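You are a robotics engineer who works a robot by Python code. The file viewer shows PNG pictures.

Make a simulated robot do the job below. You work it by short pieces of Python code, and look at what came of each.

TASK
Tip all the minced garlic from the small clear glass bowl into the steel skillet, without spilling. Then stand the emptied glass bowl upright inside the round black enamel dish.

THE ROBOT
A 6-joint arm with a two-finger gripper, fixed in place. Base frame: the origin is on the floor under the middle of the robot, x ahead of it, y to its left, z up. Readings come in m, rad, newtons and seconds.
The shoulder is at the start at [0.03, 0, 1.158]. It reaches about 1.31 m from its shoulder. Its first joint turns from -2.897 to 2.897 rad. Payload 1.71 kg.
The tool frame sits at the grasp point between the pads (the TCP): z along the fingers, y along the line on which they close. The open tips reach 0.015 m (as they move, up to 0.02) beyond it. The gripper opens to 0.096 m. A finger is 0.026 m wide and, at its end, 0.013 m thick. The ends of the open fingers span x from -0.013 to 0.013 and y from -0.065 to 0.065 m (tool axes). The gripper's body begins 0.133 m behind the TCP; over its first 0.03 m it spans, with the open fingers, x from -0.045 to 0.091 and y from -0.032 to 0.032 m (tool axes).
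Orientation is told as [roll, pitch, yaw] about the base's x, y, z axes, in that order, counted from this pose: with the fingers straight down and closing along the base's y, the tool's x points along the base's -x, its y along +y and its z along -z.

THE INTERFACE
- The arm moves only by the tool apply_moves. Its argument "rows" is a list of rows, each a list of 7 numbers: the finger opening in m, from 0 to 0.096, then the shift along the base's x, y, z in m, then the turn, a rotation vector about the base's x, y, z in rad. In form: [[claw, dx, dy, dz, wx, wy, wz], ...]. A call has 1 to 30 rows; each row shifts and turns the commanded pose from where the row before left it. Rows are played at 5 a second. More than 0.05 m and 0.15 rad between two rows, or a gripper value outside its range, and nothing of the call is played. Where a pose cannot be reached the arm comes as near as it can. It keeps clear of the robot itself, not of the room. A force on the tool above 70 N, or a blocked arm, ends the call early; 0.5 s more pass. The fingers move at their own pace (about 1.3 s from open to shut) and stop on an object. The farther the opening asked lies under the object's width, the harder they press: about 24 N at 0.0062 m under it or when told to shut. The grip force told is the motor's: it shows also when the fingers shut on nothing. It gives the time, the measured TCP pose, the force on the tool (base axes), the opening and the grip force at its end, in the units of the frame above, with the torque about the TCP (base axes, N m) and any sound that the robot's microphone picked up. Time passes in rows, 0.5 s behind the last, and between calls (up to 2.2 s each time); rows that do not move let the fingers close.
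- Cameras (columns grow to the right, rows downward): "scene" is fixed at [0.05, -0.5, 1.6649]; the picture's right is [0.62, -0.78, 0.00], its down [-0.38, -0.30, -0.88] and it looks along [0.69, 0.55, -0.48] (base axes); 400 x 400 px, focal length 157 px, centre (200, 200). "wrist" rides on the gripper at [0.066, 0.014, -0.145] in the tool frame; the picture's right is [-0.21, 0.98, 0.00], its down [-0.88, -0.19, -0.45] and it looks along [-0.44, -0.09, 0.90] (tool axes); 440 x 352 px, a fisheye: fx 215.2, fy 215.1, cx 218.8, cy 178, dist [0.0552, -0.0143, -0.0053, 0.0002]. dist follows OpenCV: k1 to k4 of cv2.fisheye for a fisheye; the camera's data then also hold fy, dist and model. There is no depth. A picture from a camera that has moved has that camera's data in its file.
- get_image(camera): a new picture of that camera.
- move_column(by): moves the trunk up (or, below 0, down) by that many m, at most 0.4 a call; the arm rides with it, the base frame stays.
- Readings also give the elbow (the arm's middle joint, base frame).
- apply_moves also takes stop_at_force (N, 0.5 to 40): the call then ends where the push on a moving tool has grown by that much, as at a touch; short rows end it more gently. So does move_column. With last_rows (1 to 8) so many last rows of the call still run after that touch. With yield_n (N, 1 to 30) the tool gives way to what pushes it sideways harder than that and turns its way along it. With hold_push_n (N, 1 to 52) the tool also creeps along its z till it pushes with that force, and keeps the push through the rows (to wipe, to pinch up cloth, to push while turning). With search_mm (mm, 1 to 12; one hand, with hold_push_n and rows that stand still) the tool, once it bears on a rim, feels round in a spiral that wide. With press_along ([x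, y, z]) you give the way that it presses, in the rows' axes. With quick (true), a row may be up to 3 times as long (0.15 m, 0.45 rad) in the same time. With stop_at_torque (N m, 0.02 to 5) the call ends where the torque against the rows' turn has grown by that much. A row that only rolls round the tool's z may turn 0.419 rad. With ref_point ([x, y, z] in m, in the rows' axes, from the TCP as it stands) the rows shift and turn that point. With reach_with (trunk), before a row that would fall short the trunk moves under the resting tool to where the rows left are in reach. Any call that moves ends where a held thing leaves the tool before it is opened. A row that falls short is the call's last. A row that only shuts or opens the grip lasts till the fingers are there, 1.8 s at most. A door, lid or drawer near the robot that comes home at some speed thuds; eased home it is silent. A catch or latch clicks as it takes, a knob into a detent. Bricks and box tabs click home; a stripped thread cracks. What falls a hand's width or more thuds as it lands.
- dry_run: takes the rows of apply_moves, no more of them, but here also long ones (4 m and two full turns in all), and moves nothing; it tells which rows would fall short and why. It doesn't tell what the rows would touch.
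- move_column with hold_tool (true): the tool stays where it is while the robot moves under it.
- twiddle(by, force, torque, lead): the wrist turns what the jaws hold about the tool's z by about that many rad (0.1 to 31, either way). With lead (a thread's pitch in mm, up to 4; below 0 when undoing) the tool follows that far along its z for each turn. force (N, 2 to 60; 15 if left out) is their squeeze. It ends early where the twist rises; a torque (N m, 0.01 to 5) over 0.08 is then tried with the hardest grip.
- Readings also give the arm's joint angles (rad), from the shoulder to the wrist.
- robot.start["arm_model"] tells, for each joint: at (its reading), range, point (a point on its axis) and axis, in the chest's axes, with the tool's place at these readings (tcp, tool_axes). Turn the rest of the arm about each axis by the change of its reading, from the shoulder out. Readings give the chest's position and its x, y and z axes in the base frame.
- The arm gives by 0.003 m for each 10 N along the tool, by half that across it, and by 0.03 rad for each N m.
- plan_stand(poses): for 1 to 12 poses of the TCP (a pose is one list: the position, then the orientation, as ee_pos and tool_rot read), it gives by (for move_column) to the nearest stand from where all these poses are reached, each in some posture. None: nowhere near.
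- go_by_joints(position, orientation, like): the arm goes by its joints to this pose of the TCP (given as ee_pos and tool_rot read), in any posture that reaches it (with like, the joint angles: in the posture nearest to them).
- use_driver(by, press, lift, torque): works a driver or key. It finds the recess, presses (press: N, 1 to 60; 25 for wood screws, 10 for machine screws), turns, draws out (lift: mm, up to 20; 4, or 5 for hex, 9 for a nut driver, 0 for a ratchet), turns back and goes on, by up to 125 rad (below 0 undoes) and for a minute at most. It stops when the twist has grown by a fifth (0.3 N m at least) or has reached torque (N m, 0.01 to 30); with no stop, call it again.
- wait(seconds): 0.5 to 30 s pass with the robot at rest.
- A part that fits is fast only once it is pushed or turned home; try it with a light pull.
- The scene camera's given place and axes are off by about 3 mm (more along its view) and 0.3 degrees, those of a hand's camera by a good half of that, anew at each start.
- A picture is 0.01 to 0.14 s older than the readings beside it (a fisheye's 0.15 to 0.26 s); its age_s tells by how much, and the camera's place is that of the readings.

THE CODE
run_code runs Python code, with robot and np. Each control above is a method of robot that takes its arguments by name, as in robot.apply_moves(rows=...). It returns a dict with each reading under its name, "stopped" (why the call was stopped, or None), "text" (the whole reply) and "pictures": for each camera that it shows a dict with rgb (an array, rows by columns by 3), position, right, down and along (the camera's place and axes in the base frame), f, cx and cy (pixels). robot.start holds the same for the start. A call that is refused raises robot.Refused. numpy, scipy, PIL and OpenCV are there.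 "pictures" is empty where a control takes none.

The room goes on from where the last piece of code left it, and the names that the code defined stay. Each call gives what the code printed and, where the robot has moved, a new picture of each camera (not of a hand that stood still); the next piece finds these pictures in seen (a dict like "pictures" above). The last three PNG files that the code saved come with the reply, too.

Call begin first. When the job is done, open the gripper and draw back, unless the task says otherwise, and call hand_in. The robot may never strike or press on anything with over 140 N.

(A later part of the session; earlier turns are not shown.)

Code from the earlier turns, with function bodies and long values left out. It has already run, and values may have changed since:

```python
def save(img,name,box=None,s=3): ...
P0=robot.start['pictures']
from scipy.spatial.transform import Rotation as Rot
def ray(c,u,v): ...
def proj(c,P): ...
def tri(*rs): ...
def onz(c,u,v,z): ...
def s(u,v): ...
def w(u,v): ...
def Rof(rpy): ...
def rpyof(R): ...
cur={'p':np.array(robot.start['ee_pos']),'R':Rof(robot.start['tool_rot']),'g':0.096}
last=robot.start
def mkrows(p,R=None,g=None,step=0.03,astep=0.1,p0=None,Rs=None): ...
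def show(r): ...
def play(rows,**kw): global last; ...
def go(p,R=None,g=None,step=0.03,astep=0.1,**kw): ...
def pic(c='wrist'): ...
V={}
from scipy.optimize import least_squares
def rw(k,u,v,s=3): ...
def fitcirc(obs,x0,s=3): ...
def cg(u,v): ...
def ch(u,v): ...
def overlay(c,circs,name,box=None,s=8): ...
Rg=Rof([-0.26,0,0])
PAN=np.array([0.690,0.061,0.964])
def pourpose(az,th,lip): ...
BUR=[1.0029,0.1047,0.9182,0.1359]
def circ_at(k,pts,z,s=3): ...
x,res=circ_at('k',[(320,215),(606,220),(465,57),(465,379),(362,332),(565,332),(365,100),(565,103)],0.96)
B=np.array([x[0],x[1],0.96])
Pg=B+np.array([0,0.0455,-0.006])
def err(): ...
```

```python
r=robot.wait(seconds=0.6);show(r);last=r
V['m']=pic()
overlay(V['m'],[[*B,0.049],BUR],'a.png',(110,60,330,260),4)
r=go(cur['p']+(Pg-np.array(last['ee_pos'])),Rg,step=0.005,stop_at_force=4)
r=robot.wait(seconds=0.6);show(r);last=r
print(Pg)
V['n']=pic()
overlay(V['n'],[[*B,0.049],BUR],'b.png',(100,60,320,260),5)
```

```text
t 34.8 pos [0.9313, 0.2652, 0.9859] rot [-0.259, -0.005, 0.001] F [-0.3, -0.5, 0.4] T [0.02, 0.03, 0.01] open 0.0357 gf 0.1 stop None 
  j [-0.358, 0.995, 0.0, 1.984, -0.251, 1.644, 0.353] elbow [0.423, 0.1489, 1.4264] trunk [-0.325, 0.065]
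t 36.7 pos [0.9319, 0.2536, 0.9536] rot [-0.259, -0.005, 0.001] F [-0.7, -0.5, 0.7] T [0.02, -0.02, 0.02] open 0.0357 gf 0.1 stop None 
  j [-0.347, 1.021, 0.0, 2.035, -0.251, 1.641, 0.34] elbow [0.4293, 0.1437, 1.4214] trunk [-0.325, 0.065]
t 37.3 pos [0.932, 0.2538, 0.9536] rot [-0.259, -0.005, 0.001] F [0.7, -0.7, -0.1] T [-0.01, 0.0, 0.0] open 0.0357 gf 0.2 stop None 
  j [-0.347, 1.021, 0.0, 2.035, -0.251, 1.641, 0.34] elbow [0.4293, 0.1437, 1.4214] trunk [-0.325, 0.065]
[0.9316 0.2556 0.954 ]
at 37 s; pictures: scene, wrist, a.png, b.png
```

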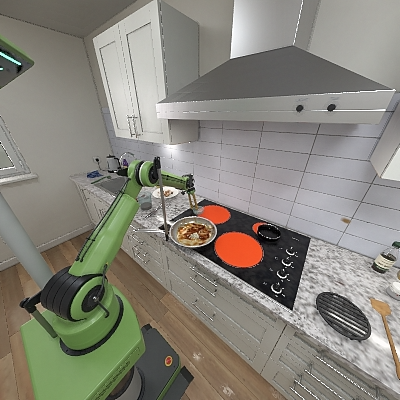

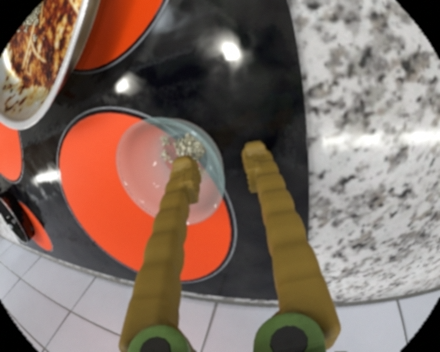

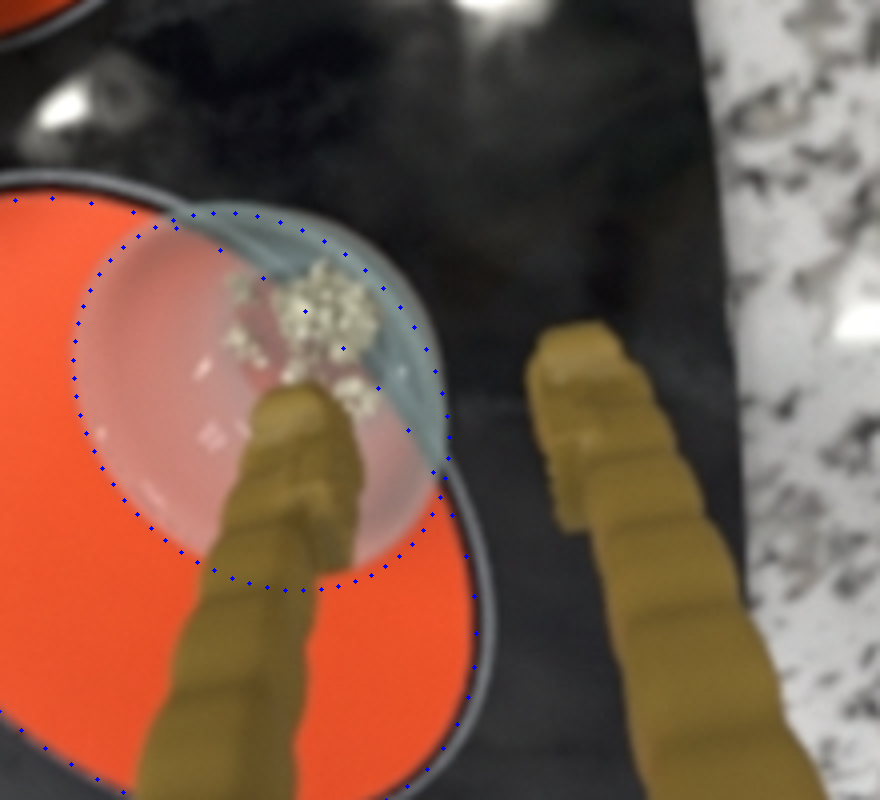

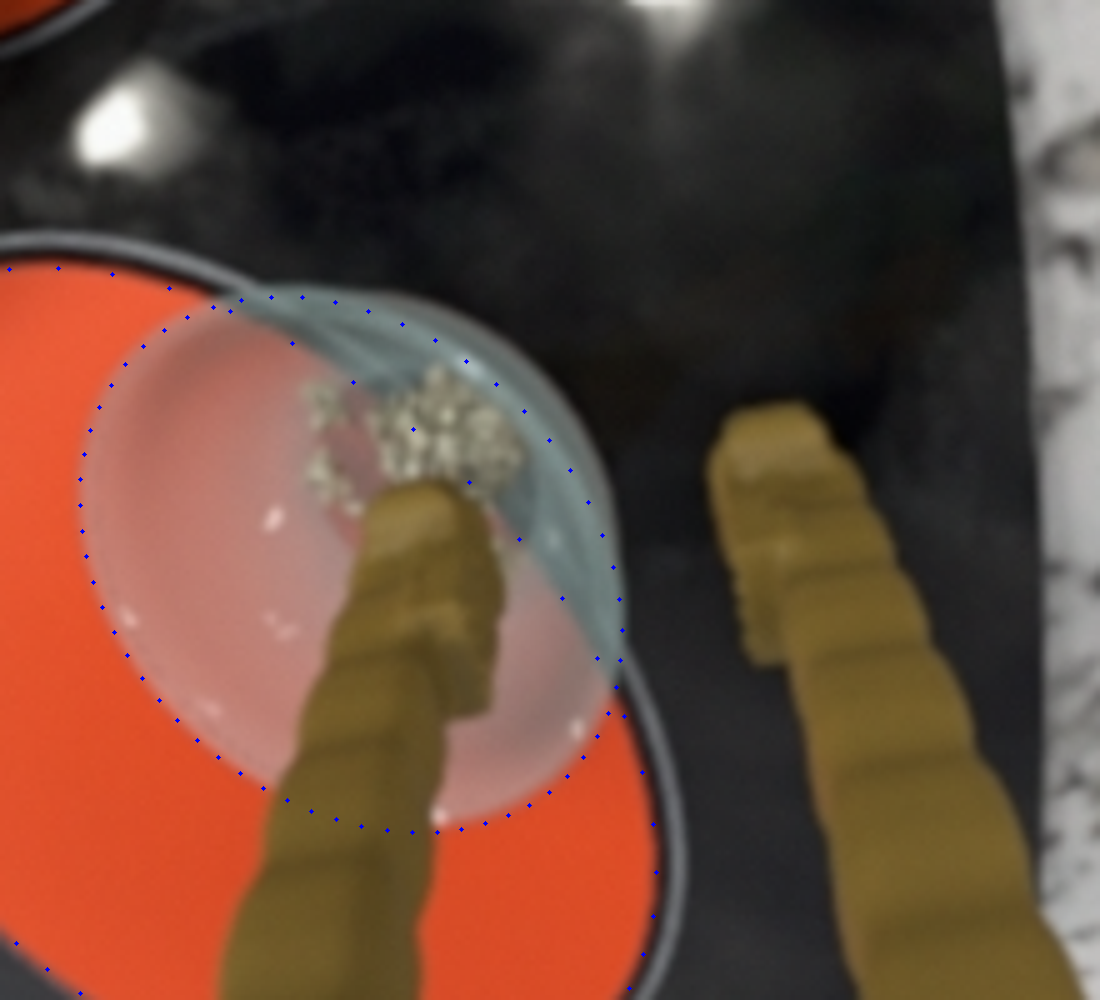

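```python
r=go(cur['p']+np.array([-0.001,0.0015,0.0]),Rg)
F0=robot.wait(seconds=1.0);print(F0['force'],F0['torque'])
r=play([[g,0,0,0,0,0,0] for g in (0.028,0.022,0.016,0.012,0.008,0.004,0.0,0.0,0.0)])
print(r['text'])
V['o']=pic()
overlay(V['o'],[[*B,0.049],BUR],'b.png',(100,60,320,260),5)
```

```text
t 37.7 pos [0.9319, 0.256, 0.9552] rot [-0.259, -0.005, 0.001] F [1.1, 0.1, 0.2] T [-0.01, 0.0, 0.02] open 0.0357 gf 0.1 stop None 
  j [-0.349, 1.021, 0.0, 2.035, -0.251, 1.642, 0.342] elbow [0.4292, 0.1453, 1.417] trunk [-0.325, 0.065]
[-0.2, 1.1, 0.0] [0.01, -0.03, 0.04]
t 47.1 pos [0.9323, 0.256, 0.9553] rot [-0.26, 0.006, -0.001] F [0.3, -0.5, 0.4] T [-0.01, 0.01, 0.0] open 0.0048 gf 3.4 stop None 
  j [-0.349, 1.026, 0.0, 2.032, -0.25, 1.649, 0.34] elbow [0.4298, 0.1456, 1.4179] trunk [-0.325, 0.065]
clock: 47.1
ee_pos: [0.9323, 0.256, 0.9553]
tool_rot: [-0.26, 0.006, -0.001]
force: [0.3, -0.5, 0.4]
mean force: [-0.01, -0.02, 0.06]
torque: [-0.01, 0.01, 0.0]
opening: 0.0048
gripper_force: 3.4
joint angles: [-0.349, 1.026, 0.0, 2.032, -0.25, 1.649, 0.34]
elbow: [0.4298, 0.1456, 1.4179]
joints allow a turn about the tool's z of: [2.618, -3.316]
trunk travel left (down, up): [-0.325, 0.065]
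chest position: [0.019, 0.0006, 1.1573]
chest axes: [[0.9999, 0.0, -0.0159], [0.0, 1.0, -0.0001], [0.0159, 0.0001, 0.9999]]
at 47 s; pictures: scene, wrist, b.png
```

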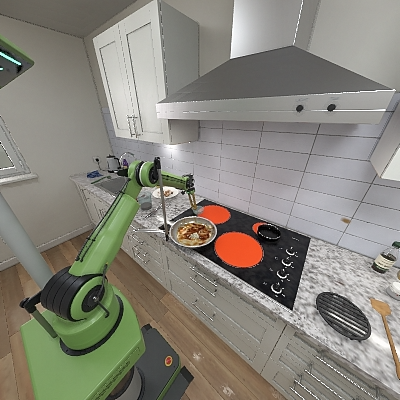

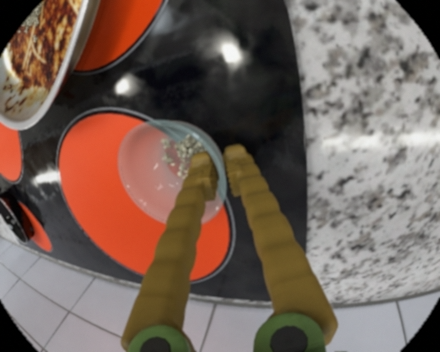

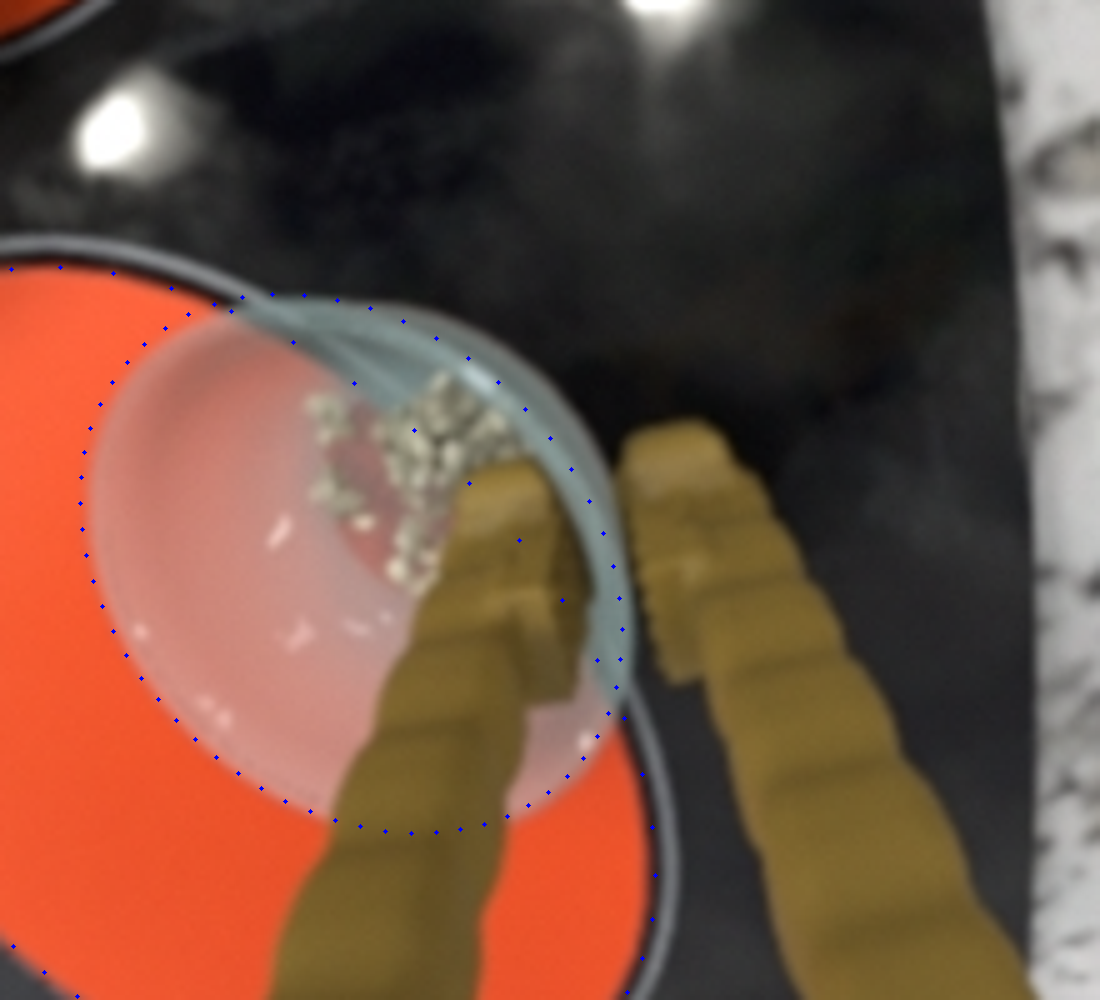

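```python
r=robot.wait(seconds=1.0);show(r)
r=play([[0,0,0,0,0,0,0]]*5)
V['o']=pic()
overlay(V['o'],[[*B,0.049],BUR],'b.png',(100,60,320,260),5)
```

```text
t 48.1 pos [0.9323, 0.256, 0.9553] rot [-0.26, 0.006, -0.001] F [0.0, 0.3, -0.9] T [0.01, 0.02, -0.02] open 0.0048 gf 3.7 stop None 
  j [-0.349, 1.026, 0.0, 2.032, -0.25, 1.649, 0.34] elbow [0.4298, 0.1456, 1.4179] trunk [-0.325, 0.065]
t 49.2 pos [0.9323, 0.256, 0.9553] rot [-0.26, 0.006, -0.001] F [-1.0, 0.4, -0.3] T [0.01, 0.03, -0.01] open 0.0048 gf 3.2 stop None 
  j [-0.349, 1.026, 0.0, 2.032, -0.25, 1.649, 0.34] elbow [0.4298, 0.1456, 1.4179] trunk [-0.325, 0.065]
at 49 s; pictures: scene, wrist, b.png
```

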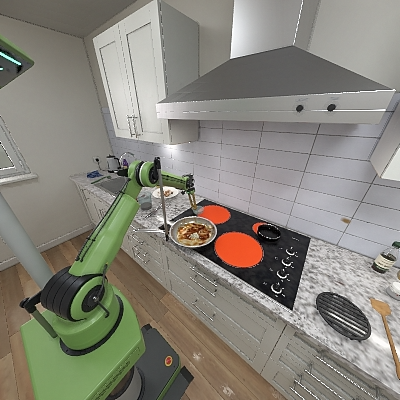

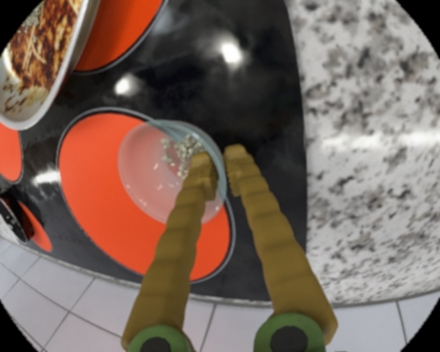

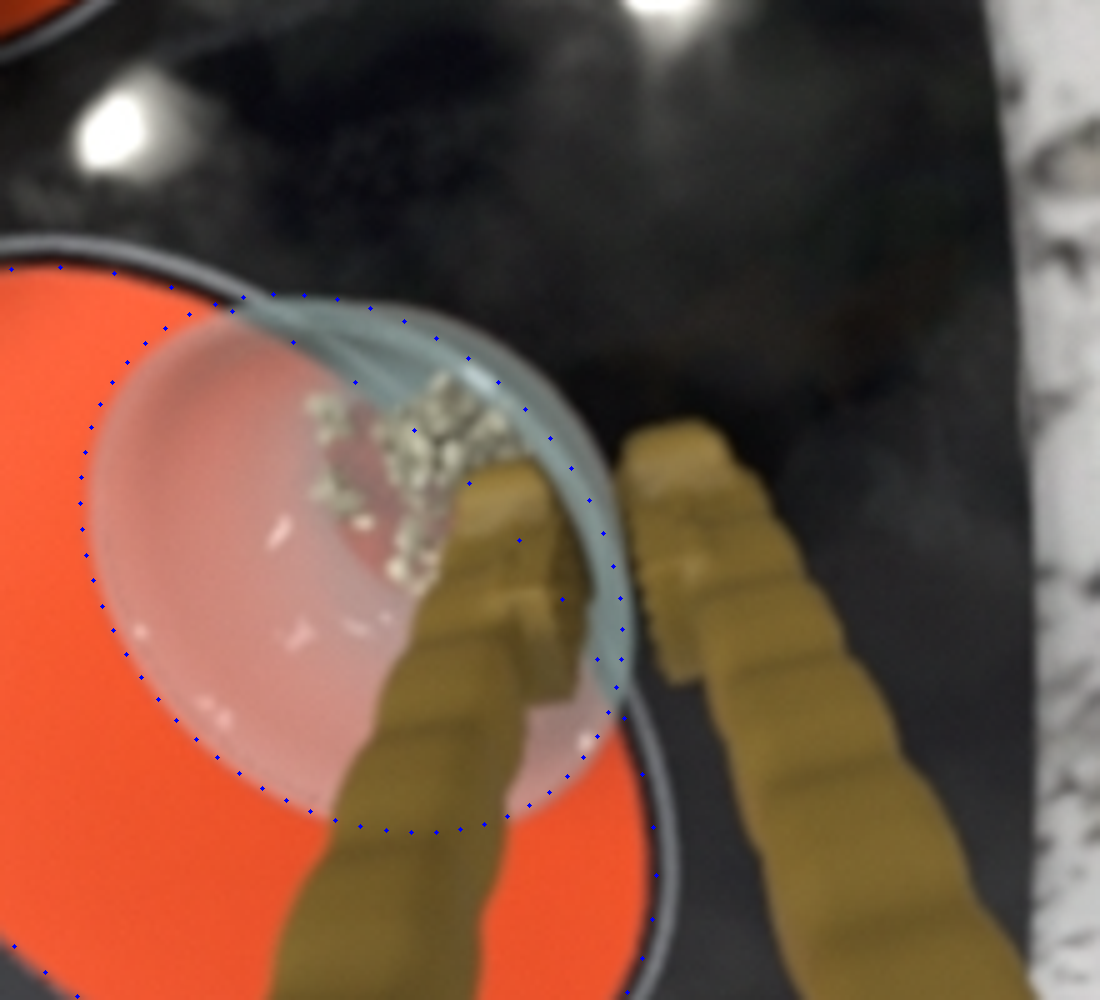

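```python
r=play([[0.014,0,0,0,0,0,0]]*2)
r=play([[0,0,0,0,0,0,0]]*5)
V['o']=pic()
overlay(V['o'],[[*B,0.049],BUR],'b.png',(100,60,320,260),5)
```

```text
t 50.2 pos [0.9321, 0.2561, 0.9554] rot [-0.254, -0.001, 0.0] F [-0.5, -0.1, -0.4] T [-0.03, 0.01, 0.01] open 0.014 gf 0.1 stop None 
  j [-0.347, 1.021, 0.0, 2.035, -0.246, 1.641, 0.342] elbow [0.4308, 0.1486, 1.4225] trunk [-0.325, 0.065]
t 51.8 pos [0.932, 0.2564, 0.9556] rot [-0.262, -0.001, 0.001] F [0.8, 0.1, -0.3] T [0.01, 0.02, 0.0] open 0.0044 gf 22.7 stop None 
  j [-0.349, 1.021, 0.0, 2.035, -0.25, 1.642, 0.344] elbow [0.4328, 0.1465, 1.417] trunk [-0.325, 0.065]
at 52 s; pictures: scene, wrist, b.png
```

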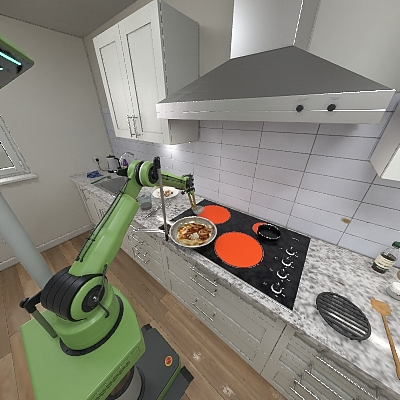

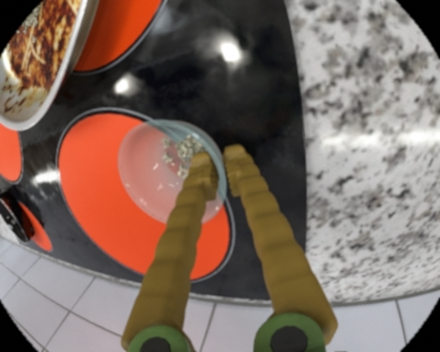

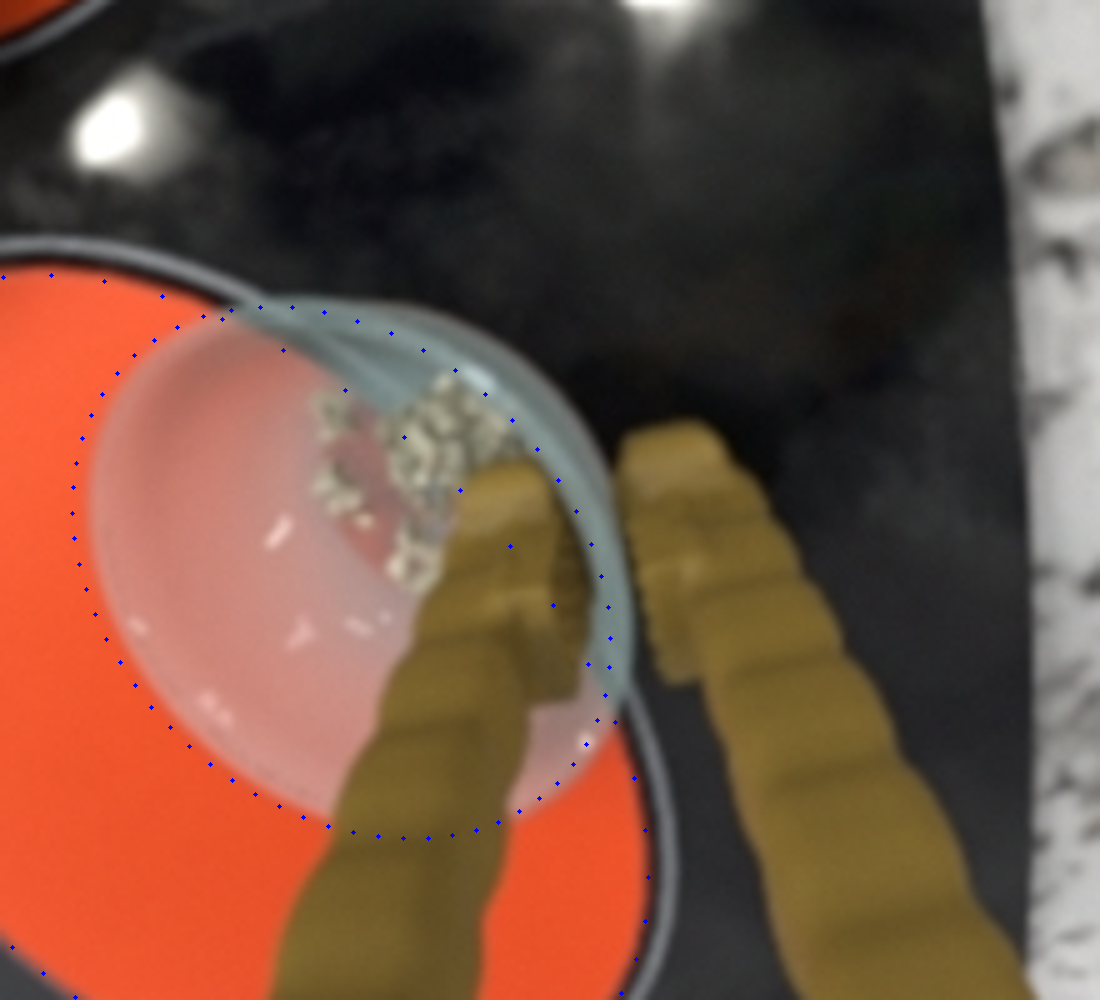

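```python
Pgrasp=np.array(last['ee_pos']);Rgrasp=Rof(last['tool_rot'])
r=go(cur['p']+np.array([0,0,0.02]),step=0.005)
r=go(cur['p']+np.array([0,0,0.07]),step=0.012)
r=robot.wait(seconds=1.0);print(r['text']);last=r
V['p']=pic()
save(np.hstack([V['o']['rgb'][100:240,105:265],V['p']['rgb'][100:240,105:265]]),'a.png',None,5)
save(pic('scene')['rgb'],'b.png',(160,160,240,250),10)
```

```text
t 53.2 pos [0.9312, 0.2561, 0.9746] rot [-0.26, -0.001, 0.001] F [0.8, -0.1, -0.8] T [0.06, 0.01, -0.01] open 0.0044 gf 22.1 stop None 
  j [-0.349, 1.0, 0.0, 2.009, -0.25, 1.641, 0.342] elbow [0.4254, 0.1436, 1.4277] trunk [-0.325, 0.065]
t 54.9 pos [0.9295, 0.2565, 1.0445] rot [-0.26, -0.001, 0.001] F [0.3, 0.3, -1.4] T [0.02, 0.05, -0.02] open 0.0044 gf 22.1 stop None 
  j [-0.349, 0.932, 0.0, 1.909, -0.25, 1.641, 0.344] elbow [0.4073, 0.1403, 1.4555] trunk [-0.325, 0.065]
clock: 55.9
ee_pos: [0.9295, 0.2565, 1.0444]
tool_rot: [-0.26, -0.001, 0.001]
force: [-0.3, -0.6, -0.6]
mean force: [-0.16, -0.07, -1.03]
torque: [0.08, 0.0, 0.0]
opening: 0.0044
gripper_force: 21.9
joint angles: [-0.349, 0.932, 0.0, 1.909, -0.25, 1.641, 0.344]
elbow: [0.4042, 0.1352, 1.4548]
trunk travel left (down, up): [-0.325, 0.065]
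chest position: [0.0191, 0.0006, 1.1573]
chest axes: [[0.9999, 0.0, -0.016], [0.0, 1.0, -0.0001], [0.016, 0.0001, 0.9999]]
at 56 s; pictures: scene, wrist, a.png, b.png
```

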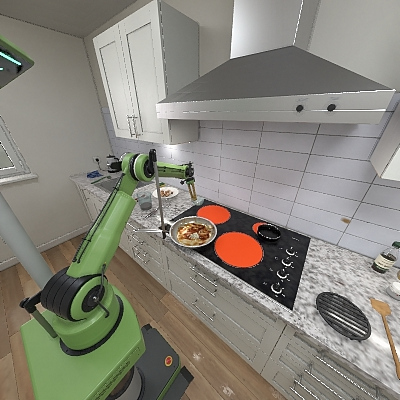

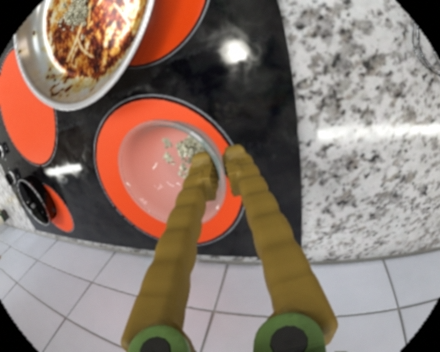

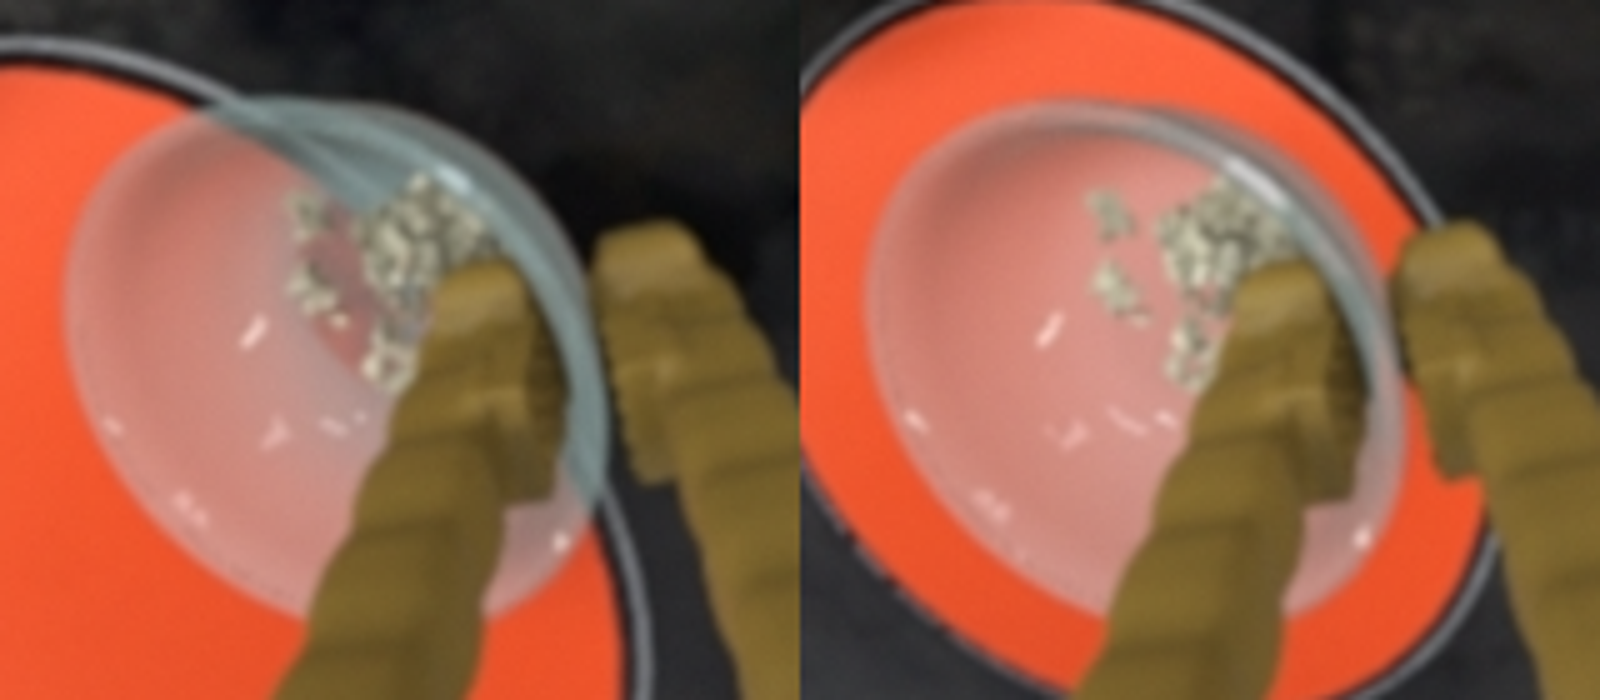

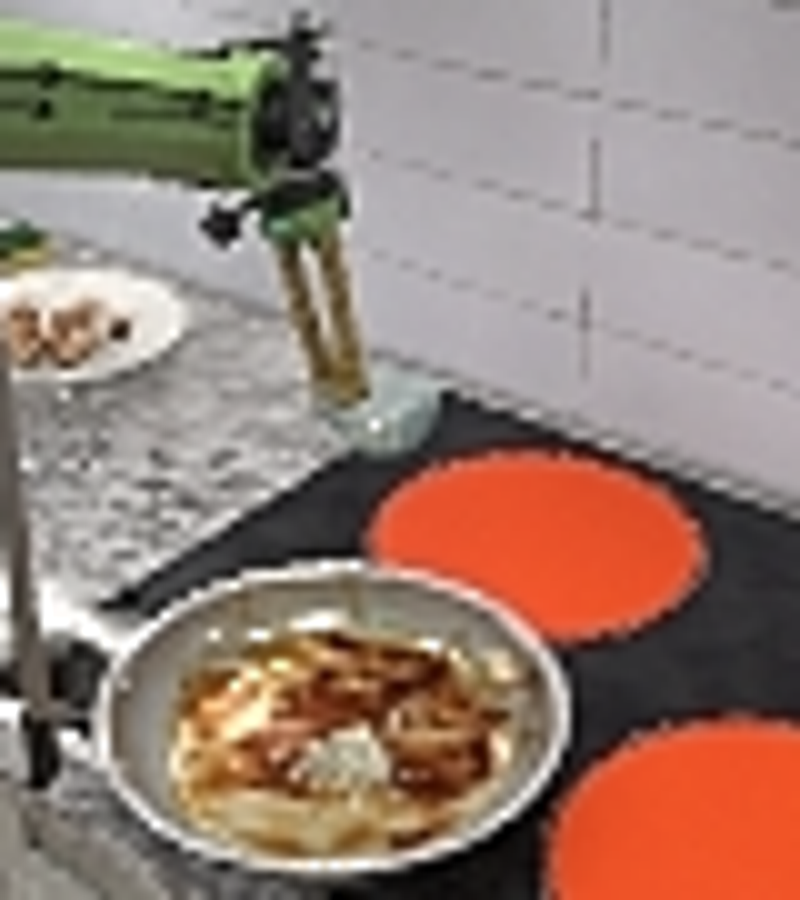

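```python
Bc=np.array([0.9322,0.2108,0.960])
cen_t=Rgrasp.T@(Bc-Pgrasp); lip_t=Rgrasp.T@(Bc+np.array([0,-0.049,0])-Pgrasp)
print(cen_t,lip_t)
def arm(p,R,zs):
    wc=p-0.252*R[:,2]; sh=np.array([0.03,0,zs]); v=wc-sh; h=np.hypot(v[0],v[1]); D=np.linalg.norm(v)
    a=np.arctan2(v[2],h)+np.arccos((0.25+D*D-0.5595**2)/(D))
    u=np.array([v[0],v[1],0])/h; e=sh+0.5*(np.cos(a)*u+np.array([0,0,np.sin(a)]))
    f=(wc-e)/0.5595
    return wc,e,np.degrees(np.arcsin(f[2])),np.degrees(np.arccos(f@R[:,2]))
for az in (30,40,55):
  for th in (0,30,45,60,75,90,105,120,135,150):
    p,R=pourpose(np.radians(az),np.radians(th),[0.70,0.07,1.02])
    wc,e,el,j5=arm(p,R,0.95)
    print(az,th,p,'wc',wc,'e',e,round(el),round(j5),'body',p-0.133*R[:,2])
AZ=np.radians(40)
p,R=pourpose(AZ,0,[0.68,0.05,1.05])
r=go(p,R,step=0.012,astep=0.05)
```

```text
[-0.0002 -0.0452  0.0076] [-0.0001 -0.0925  0.0203]
30 0 [0.7819 0.1174 1.0158] wc [0.838  0.1498 1.2593] e [0.2985 0.0498 1.3688] -11 93 body [0.8115 0.1345 1.1443]
30 30 [0.7727 0.1121 1.0637] wc [0.7159 0.0793 1.307 ] e [0.1734 0.0166 1.4287] -13 64 body [0.7427 0.0948 1.1921]
30 45 [0.7605 0.105  1.0839] wc [0.651  0.0418 1.3019] e [0.1109 0.0055 1.4434] -15 49 body [0.7027 0.0717 1.199 ]
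30 60 [0.7441 0.0956 1.0998] wc [0.5895 0.0063 1.2777] e [0.057  0.0003 1.4493] -18 36 body [0.6625 0.0485 1.1937]
30 75 [0.7247 0.0844 1.1103] wc [ 0.5355 -0.0249  1.2359] e [0.0191 0.0005 1.4499] -22 30 body [0.6248 0.0267 1.1766]
30 90 [0.7036 0.0722 1.1146] wc [ 0.4927 -0.0496  1.1794] e [0.0054 0.0026 1.4494] -29 36 body [0.5923 0.0079 1.1488]
30 105 [0.6823 0.0599 1.1125] wc [ 0.464  -0.0661  1.112 ] e [0.0232 0.001  1.45  ] -37 52 body [ 0.5671 -0.0066  1.1122]
30 120 [0.6621 0.0483 1.104 ] wc [ 0.4514 -0.0734  1.0384] e [ 0.0758 -0.008   1.4478] -47 72 body [ 0.5509 -0.0159  1.0694]
30 135 [0.6446 0.0381 1.0899] wc [ 0.4558 -0.0709  0.9635] e [ 0.1562 -0.021   1.4334] -57 93 body [ 0.5449 -0.0194  1.0232]
30 150 [0.6308 0.0302 1.071 ] wc [ 0.4768 -0.0588  0.8924] e [ 0.2448 -0.0282  1.4006] -65 114 body [ 0.5495 -0.0168  0.9767]
40 0 [0.7724 0.1309 1.0158] wc [0.822  0.1725 1.2593] e [0.2872 0.056  1.3751] -12 91 body [0.7986 0.1529 1.1443]
40 30 [0.7643 0.1241 1.0637] wc [0.714  0.0819 1.307 ] e [0.1719 0.017  1.4291] -13 65 body [0.7378 0.1018 1.1921]
40 45 [0.7535 0.115  1.0839] wc [0.6566 0.0338 1.3019] e [0.1159 0.0046 1.4425] -15 53 body [0.7024 0.0721 1.199 ]
40 60 [0.739  0.1028 1.0998] wc [ 0.6022 -0.0119  1.2777] e [ 0.0695 -0.0008  1.4484] -18 44 body [0.6668 0.0423 1.1937]
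40 75 [0.7218 0.0884 1.1103] wc [ 0.5544 -0.052   1.2359] e [ 0.04   -0.001   1.4499] -22 41 body [0.6335 0.0143 1.1766]
40 90 [0.7032 0.0728 1.1146] wc [ 0.5166 -0.0837  1.1794] e [ 0.034  -0.0007  1.45  ] -29 48 body [ 0.6047 -0.0098  1.1488]
40 105 [0.6843 0.057  1.1125] wc [ 0.4912 -0.105   1.112 ] e [ 0.056  -0.0059  1.4493] -37 61 body [ 0.5824 -0.0285  1.1122]
40 120 [0.6665 0.042  1.104 ] wc [ 0.4801 -0.1144  1.0384] e [ 0.1064 -0.0194  1.4438] -46 78 body [ 0.5681 -0.0405  1.0694]
40 135 [0.651  0.029  1.0899] wc [ 0.484  -0.1111  0.9635] e [ 0.1783 -0.0363  1.4261] -56 97 body [ 0.5628 -0.045   1.0232]
40 150 [0.6388 0.0188 1.071 ] wc [ 0.5025 -0.0956  0.8924] e [ 0.2574 -0.046   1.3929] -63 116 body [ 0.5669 -0.0416  0.9767]
55 0 [0.7542 0.1476 1.0158] wc [0.7913 0.2006 1.2593] e [0.2646 0.0618 1.3872] -13 88 body [0.7738 0.1756 1.1443]
55 30 [0.7481 0.1389 1.0637] wc [0.7105 0.0851 1.307 ] e [0.1689 0.0174 1.43  ] -13 67 body [0.7282 0.1105 1.1921]
55 45 [0.74   0.1273 1.0839] wc [0.6675 0.0238 1.3019] e [0.1259 0.0036 1.4407] -14 59 body [0.7017 0.0727 1.199 ]
55 60 [0.7291 0.1118 1.0998] wc [ 0.6267 -0.0344  1.2777] e [ 0.094  -0.0037  1.4459] -17 55 body [0.6751 0.0346 1.1937]
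55 75 [0.7163 0.0935 1.1103] wc [ 0.591  -0.0855  1.2359] e [ 0.079  -0.0075  1.4475] -22 57 body [ 0.6502 -0.001   1.1766]
55 90 [0.7023 0.0735 1.1146] wc [ 0.5626 -0.126   1.1794] e [ 0.0844 -0.0129  1.4469] -29 64 body [ 0.6286 -0.0318  1.1488]
55 105 [0.6882 0.0533 1.1125] wc [ 0.5437 -0.1531  1.112 ] e [ 0.1112 -0.0242  1.4428] -36 75 body [ 0.6119 -0.0556  1.1122]
55 120 [0.6749 0.0343 1.104 ] wc [ 0.5353 -0.165   1.0384] e [ 0.1571 -0.0415  1.4318] -45 89 body [ 0.6012 -0.0709  1.0694]
55 135 [0.6632 0.0177 1.0899] wc [ 0.5382 -0.1609  0.9635] e [ 0.2168 -0.0591  1.41  ] -53 104 body [ 0.5972 -0.0766  1.0232]
55 150 [0.6541 0.0047 1.071 ] wc [ 0.5521 -0.141   0.8924] e [ 0.2816 -0.068   1.3767] -60 120 body [ 0.6003 -0.0722  0.9767]
t 60.4 pos [0.75, 0.1125, 1.0482] rot [-0.266, 0.003, -0.872] F [0.8, 0.5, -0.9] T [0.0, -0.05, 0.01] open 0.0044 gf 21.6 stop None 
  j [-0.202, 0.614, 0.0, 2.176, -0.129, 1.789, 1.059] elbow [0.3147, 0.0547, 1.5632] trunk [-0.325, 0.065]
at 60 s; pictures: scene, wrist
```

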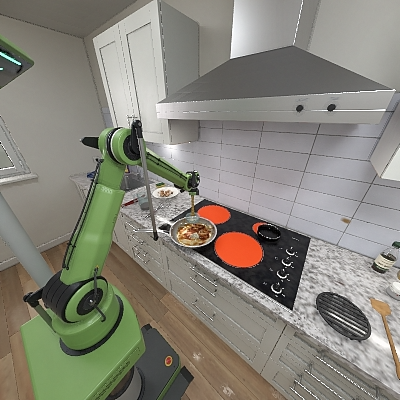

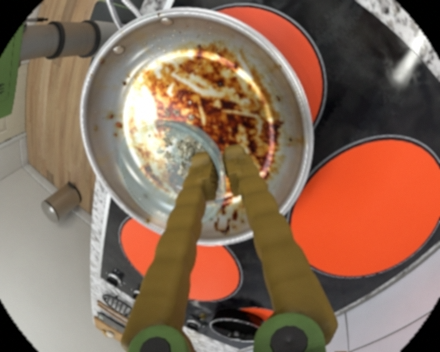

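```python
r=robot.move_column(by=-0.2,hold_tool=True);print(r['text']);last=r
cur['p']=np.array(r['ee_pos']);cur['R']=Rof(r['tool_rot'])
dvec=np.array([np.cos(AZ),np.sin(AZ),0])
def lippos(th):
    z=np.interp(th,[0,45,75,105,120,135,150],[1.04,1.0,0.98,0.98,0.997,1.03,1.09])
    return np.array([0.690,0.061,z])+0.02*dvec
p0,Rs=cur['p'],cur['R'];rows=[]
for th in range(0,151,10):
    p,R=pourpose(AZ,np.radians(th),lippos(th))
    rows.append([0.0,*(p-p0),*Rot.from_matrix(R@Rs.T).as_rotvec()]);p0,Rs=p,R
print(robot.dry_run(rows=[[float(x) for x in q] for q in rows])['text'])
V['q']=pic()
overlay(V['q'],[[*PAN,0.162]],'a.png',(60,0,340,260),4)
```

```text
clock: 64.1
ee_pos: [0.7499, 0.1124, 1.0486]
tool_rot: [-0.266, 0.003, -0.872]
force: [0.7, 0.0, -1.2]
torque: [0.04, -0.02, -0.02]
opening: 0.0044
gripper_force: 22.0
joint angles: [-0.202, 0.452, 0.0, 1.799, -0.129, 1.789, 1.059]
elbow: [0.2414, 0.0435, 1.4056]
trunk travel left (down, up): [-0.125, 0.265]
chest position: [0.015, -0.0015, 0.9584]
chest axes: [[0.9999, 0.0, -0.0158], [0.0, 1.0, -0.0001], [0.0158, 0.0001, 0.9999]]
every row is in reach
at 64 s; pictures: scene, wrist, a.png
```

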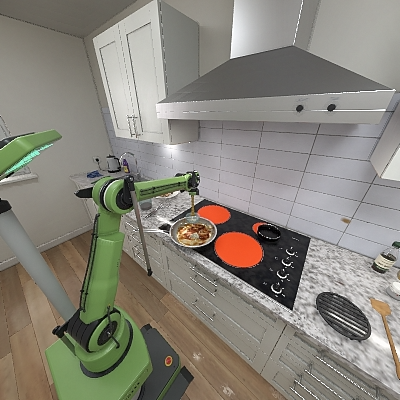

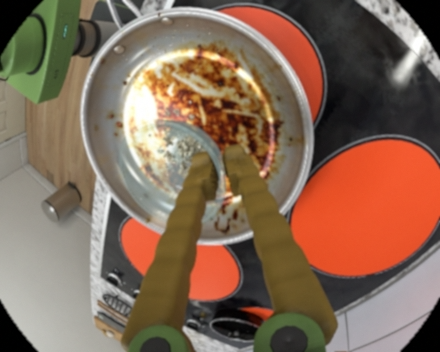

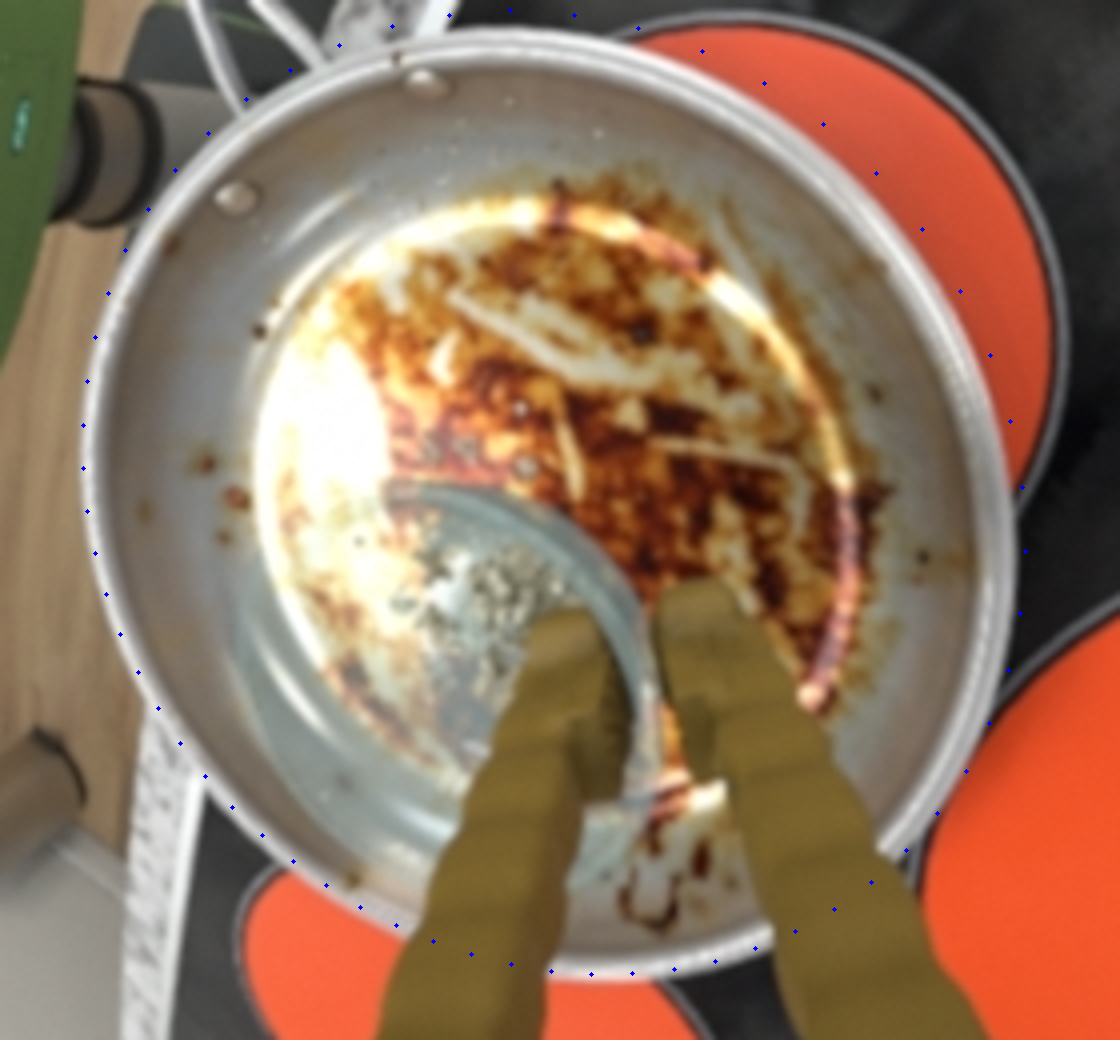

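```python
TH=0
def tilt(th1,dth=3,**kw):
    global TH
    n=int(np.ceil(abs(th1-TH)/dth));rows=[];p0,Rs=cur['p'],cur['R']
    for th in np.linspace(TH,th1,n+1)[1:]:
        p,R=pourpose(AZ,np.radians(th),lippos(th))
        rows+=mkrows(p,R,0.0,0.02,0.1,p0,Rs);p0,Rs=p,R
    r=play(rows,**kw);TH=th1
    print('lip',np.array(r['ee_pos'])+Rof(r['tool_rot'])@lip_t)
    return r
p,R=pourpose(AZ,0,lippos(0));r=go(p,R,step=0.01)
r=tilt(60)
V['r']=pic()
save(V['r']['rgb'],'a.png',(90,80,290,260),5)
save(pic('scene')['rgb'],'b.png',(130,170,250,290),8)
```

```text
t 65.3 pos [0.7796, 0.134, 1.0355] rot [-0.259, -0.006, -0.87] F [0.8, 0.1, -0.8] T [0.06, -0.03, -0.03] open 0.0044 gf 21.8 stop None 
  j [-0.223, 0.518, 0.0, 1.791, -0.127, 1.782, 1.08] elbow [0.2688, 0.0547, 1.3928] trunk [-0.125, 0.265]
t 69.7 pos [0.7454, 0.1068, 1.0684] rot [0.792, -0.004, -0.877] F [-0.2, 0.5, -0.9] T [0.0, 0.0, -0.01] open 0.0044 gf 22.0 stop None 
  j [0.014, 0.084, 0.0, 2.023, 0.586, 0.983, 0.672] elbow [0.0754, 0.0002, 1.4575] trunk [-0.125, 0.265]
lip [0.7068 0.0741 0.9883]
at 70 s; pictures: scene, wrist, a.png, b.png
```

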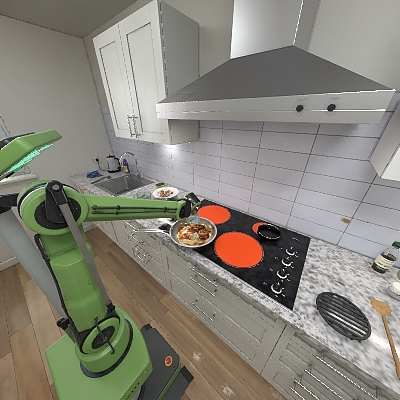

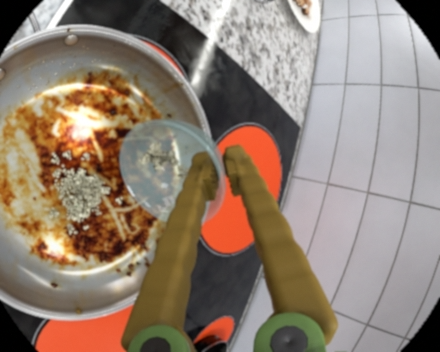

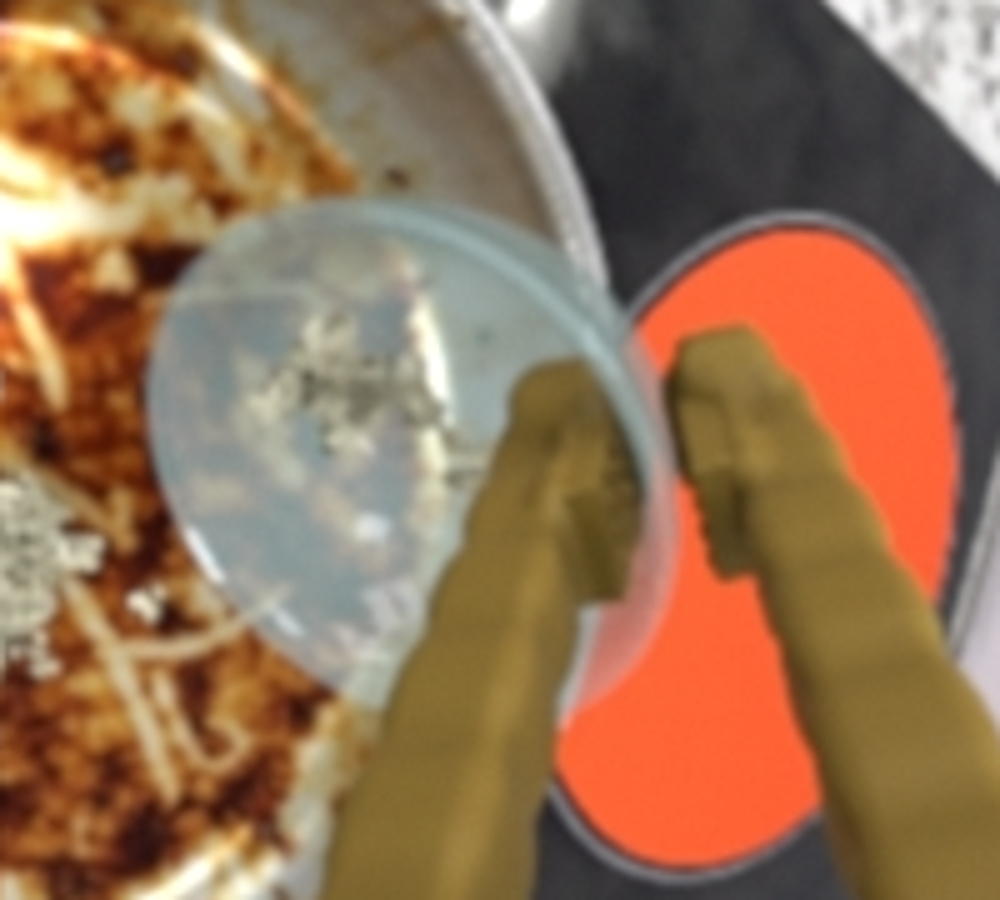

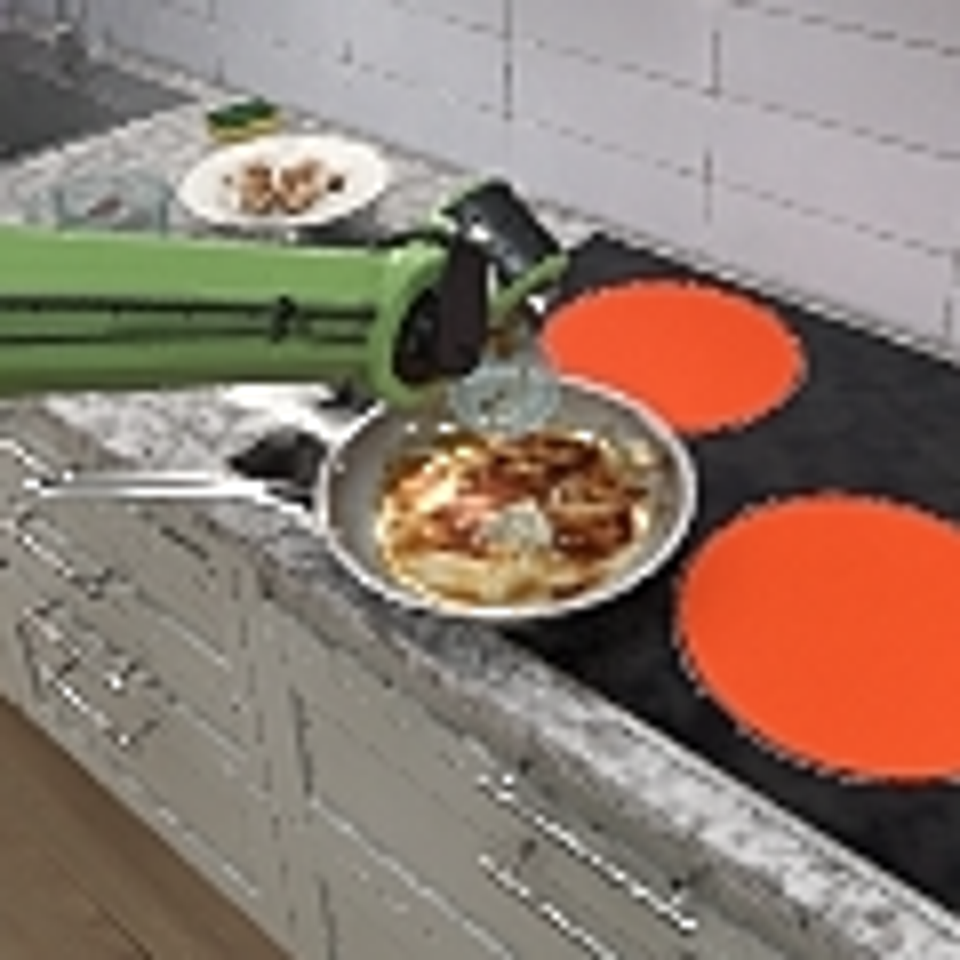

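```python
r=tilt(90,2)
V['s']=pic()
r=tilt(108,1.2)
r=robot.wait(seconds=1.0);last=r
V['t']=pic()
save(np.hstack([V['s']['rgb'][70:290,10:250],V['t']['rgb'][70:290,10:250]]),'a.png',None,3.5)
save(pic('scene')['rgb'],'b.png',(130,170,250,290),8)
```

```text
t 73.5 pos [0.7087, 0.0764, 1.0746] rot [1.317, 0.005, -0.872] F [-0.3, -0.2, -0.6] T [0.04, -0.03, -0.02] open 0.0044 gf 21.9 stop None 
  j [0.169, 0.082, 0.0, 2.313, 1.258, 0.888, 0.194] elbow [0.0676, -0.0088, 1.4569] trunk [-0.125, 0.265]
lip [0.7057 0.0743 0.98  ]
t 77.1 pos [0.6881, 0.0572, 1.0767] rot [1.632, 0.004, -0.875] F [0.5, -0.1, -1.2] T [-0.01, 0.0, 0.0] open 0.0044 gf 22.0 stop None 
  j [0.229, 0.204, 0.0, 2.545, 1.663, 0.927, -0.061] elbow [0.1281, -0.0232, 1.4472] trunk [-0.125, 0.265]
lip [0.7078 0.074  0.9856]
at 78 s; pictures: scene, wrist, a.png, b.png
```

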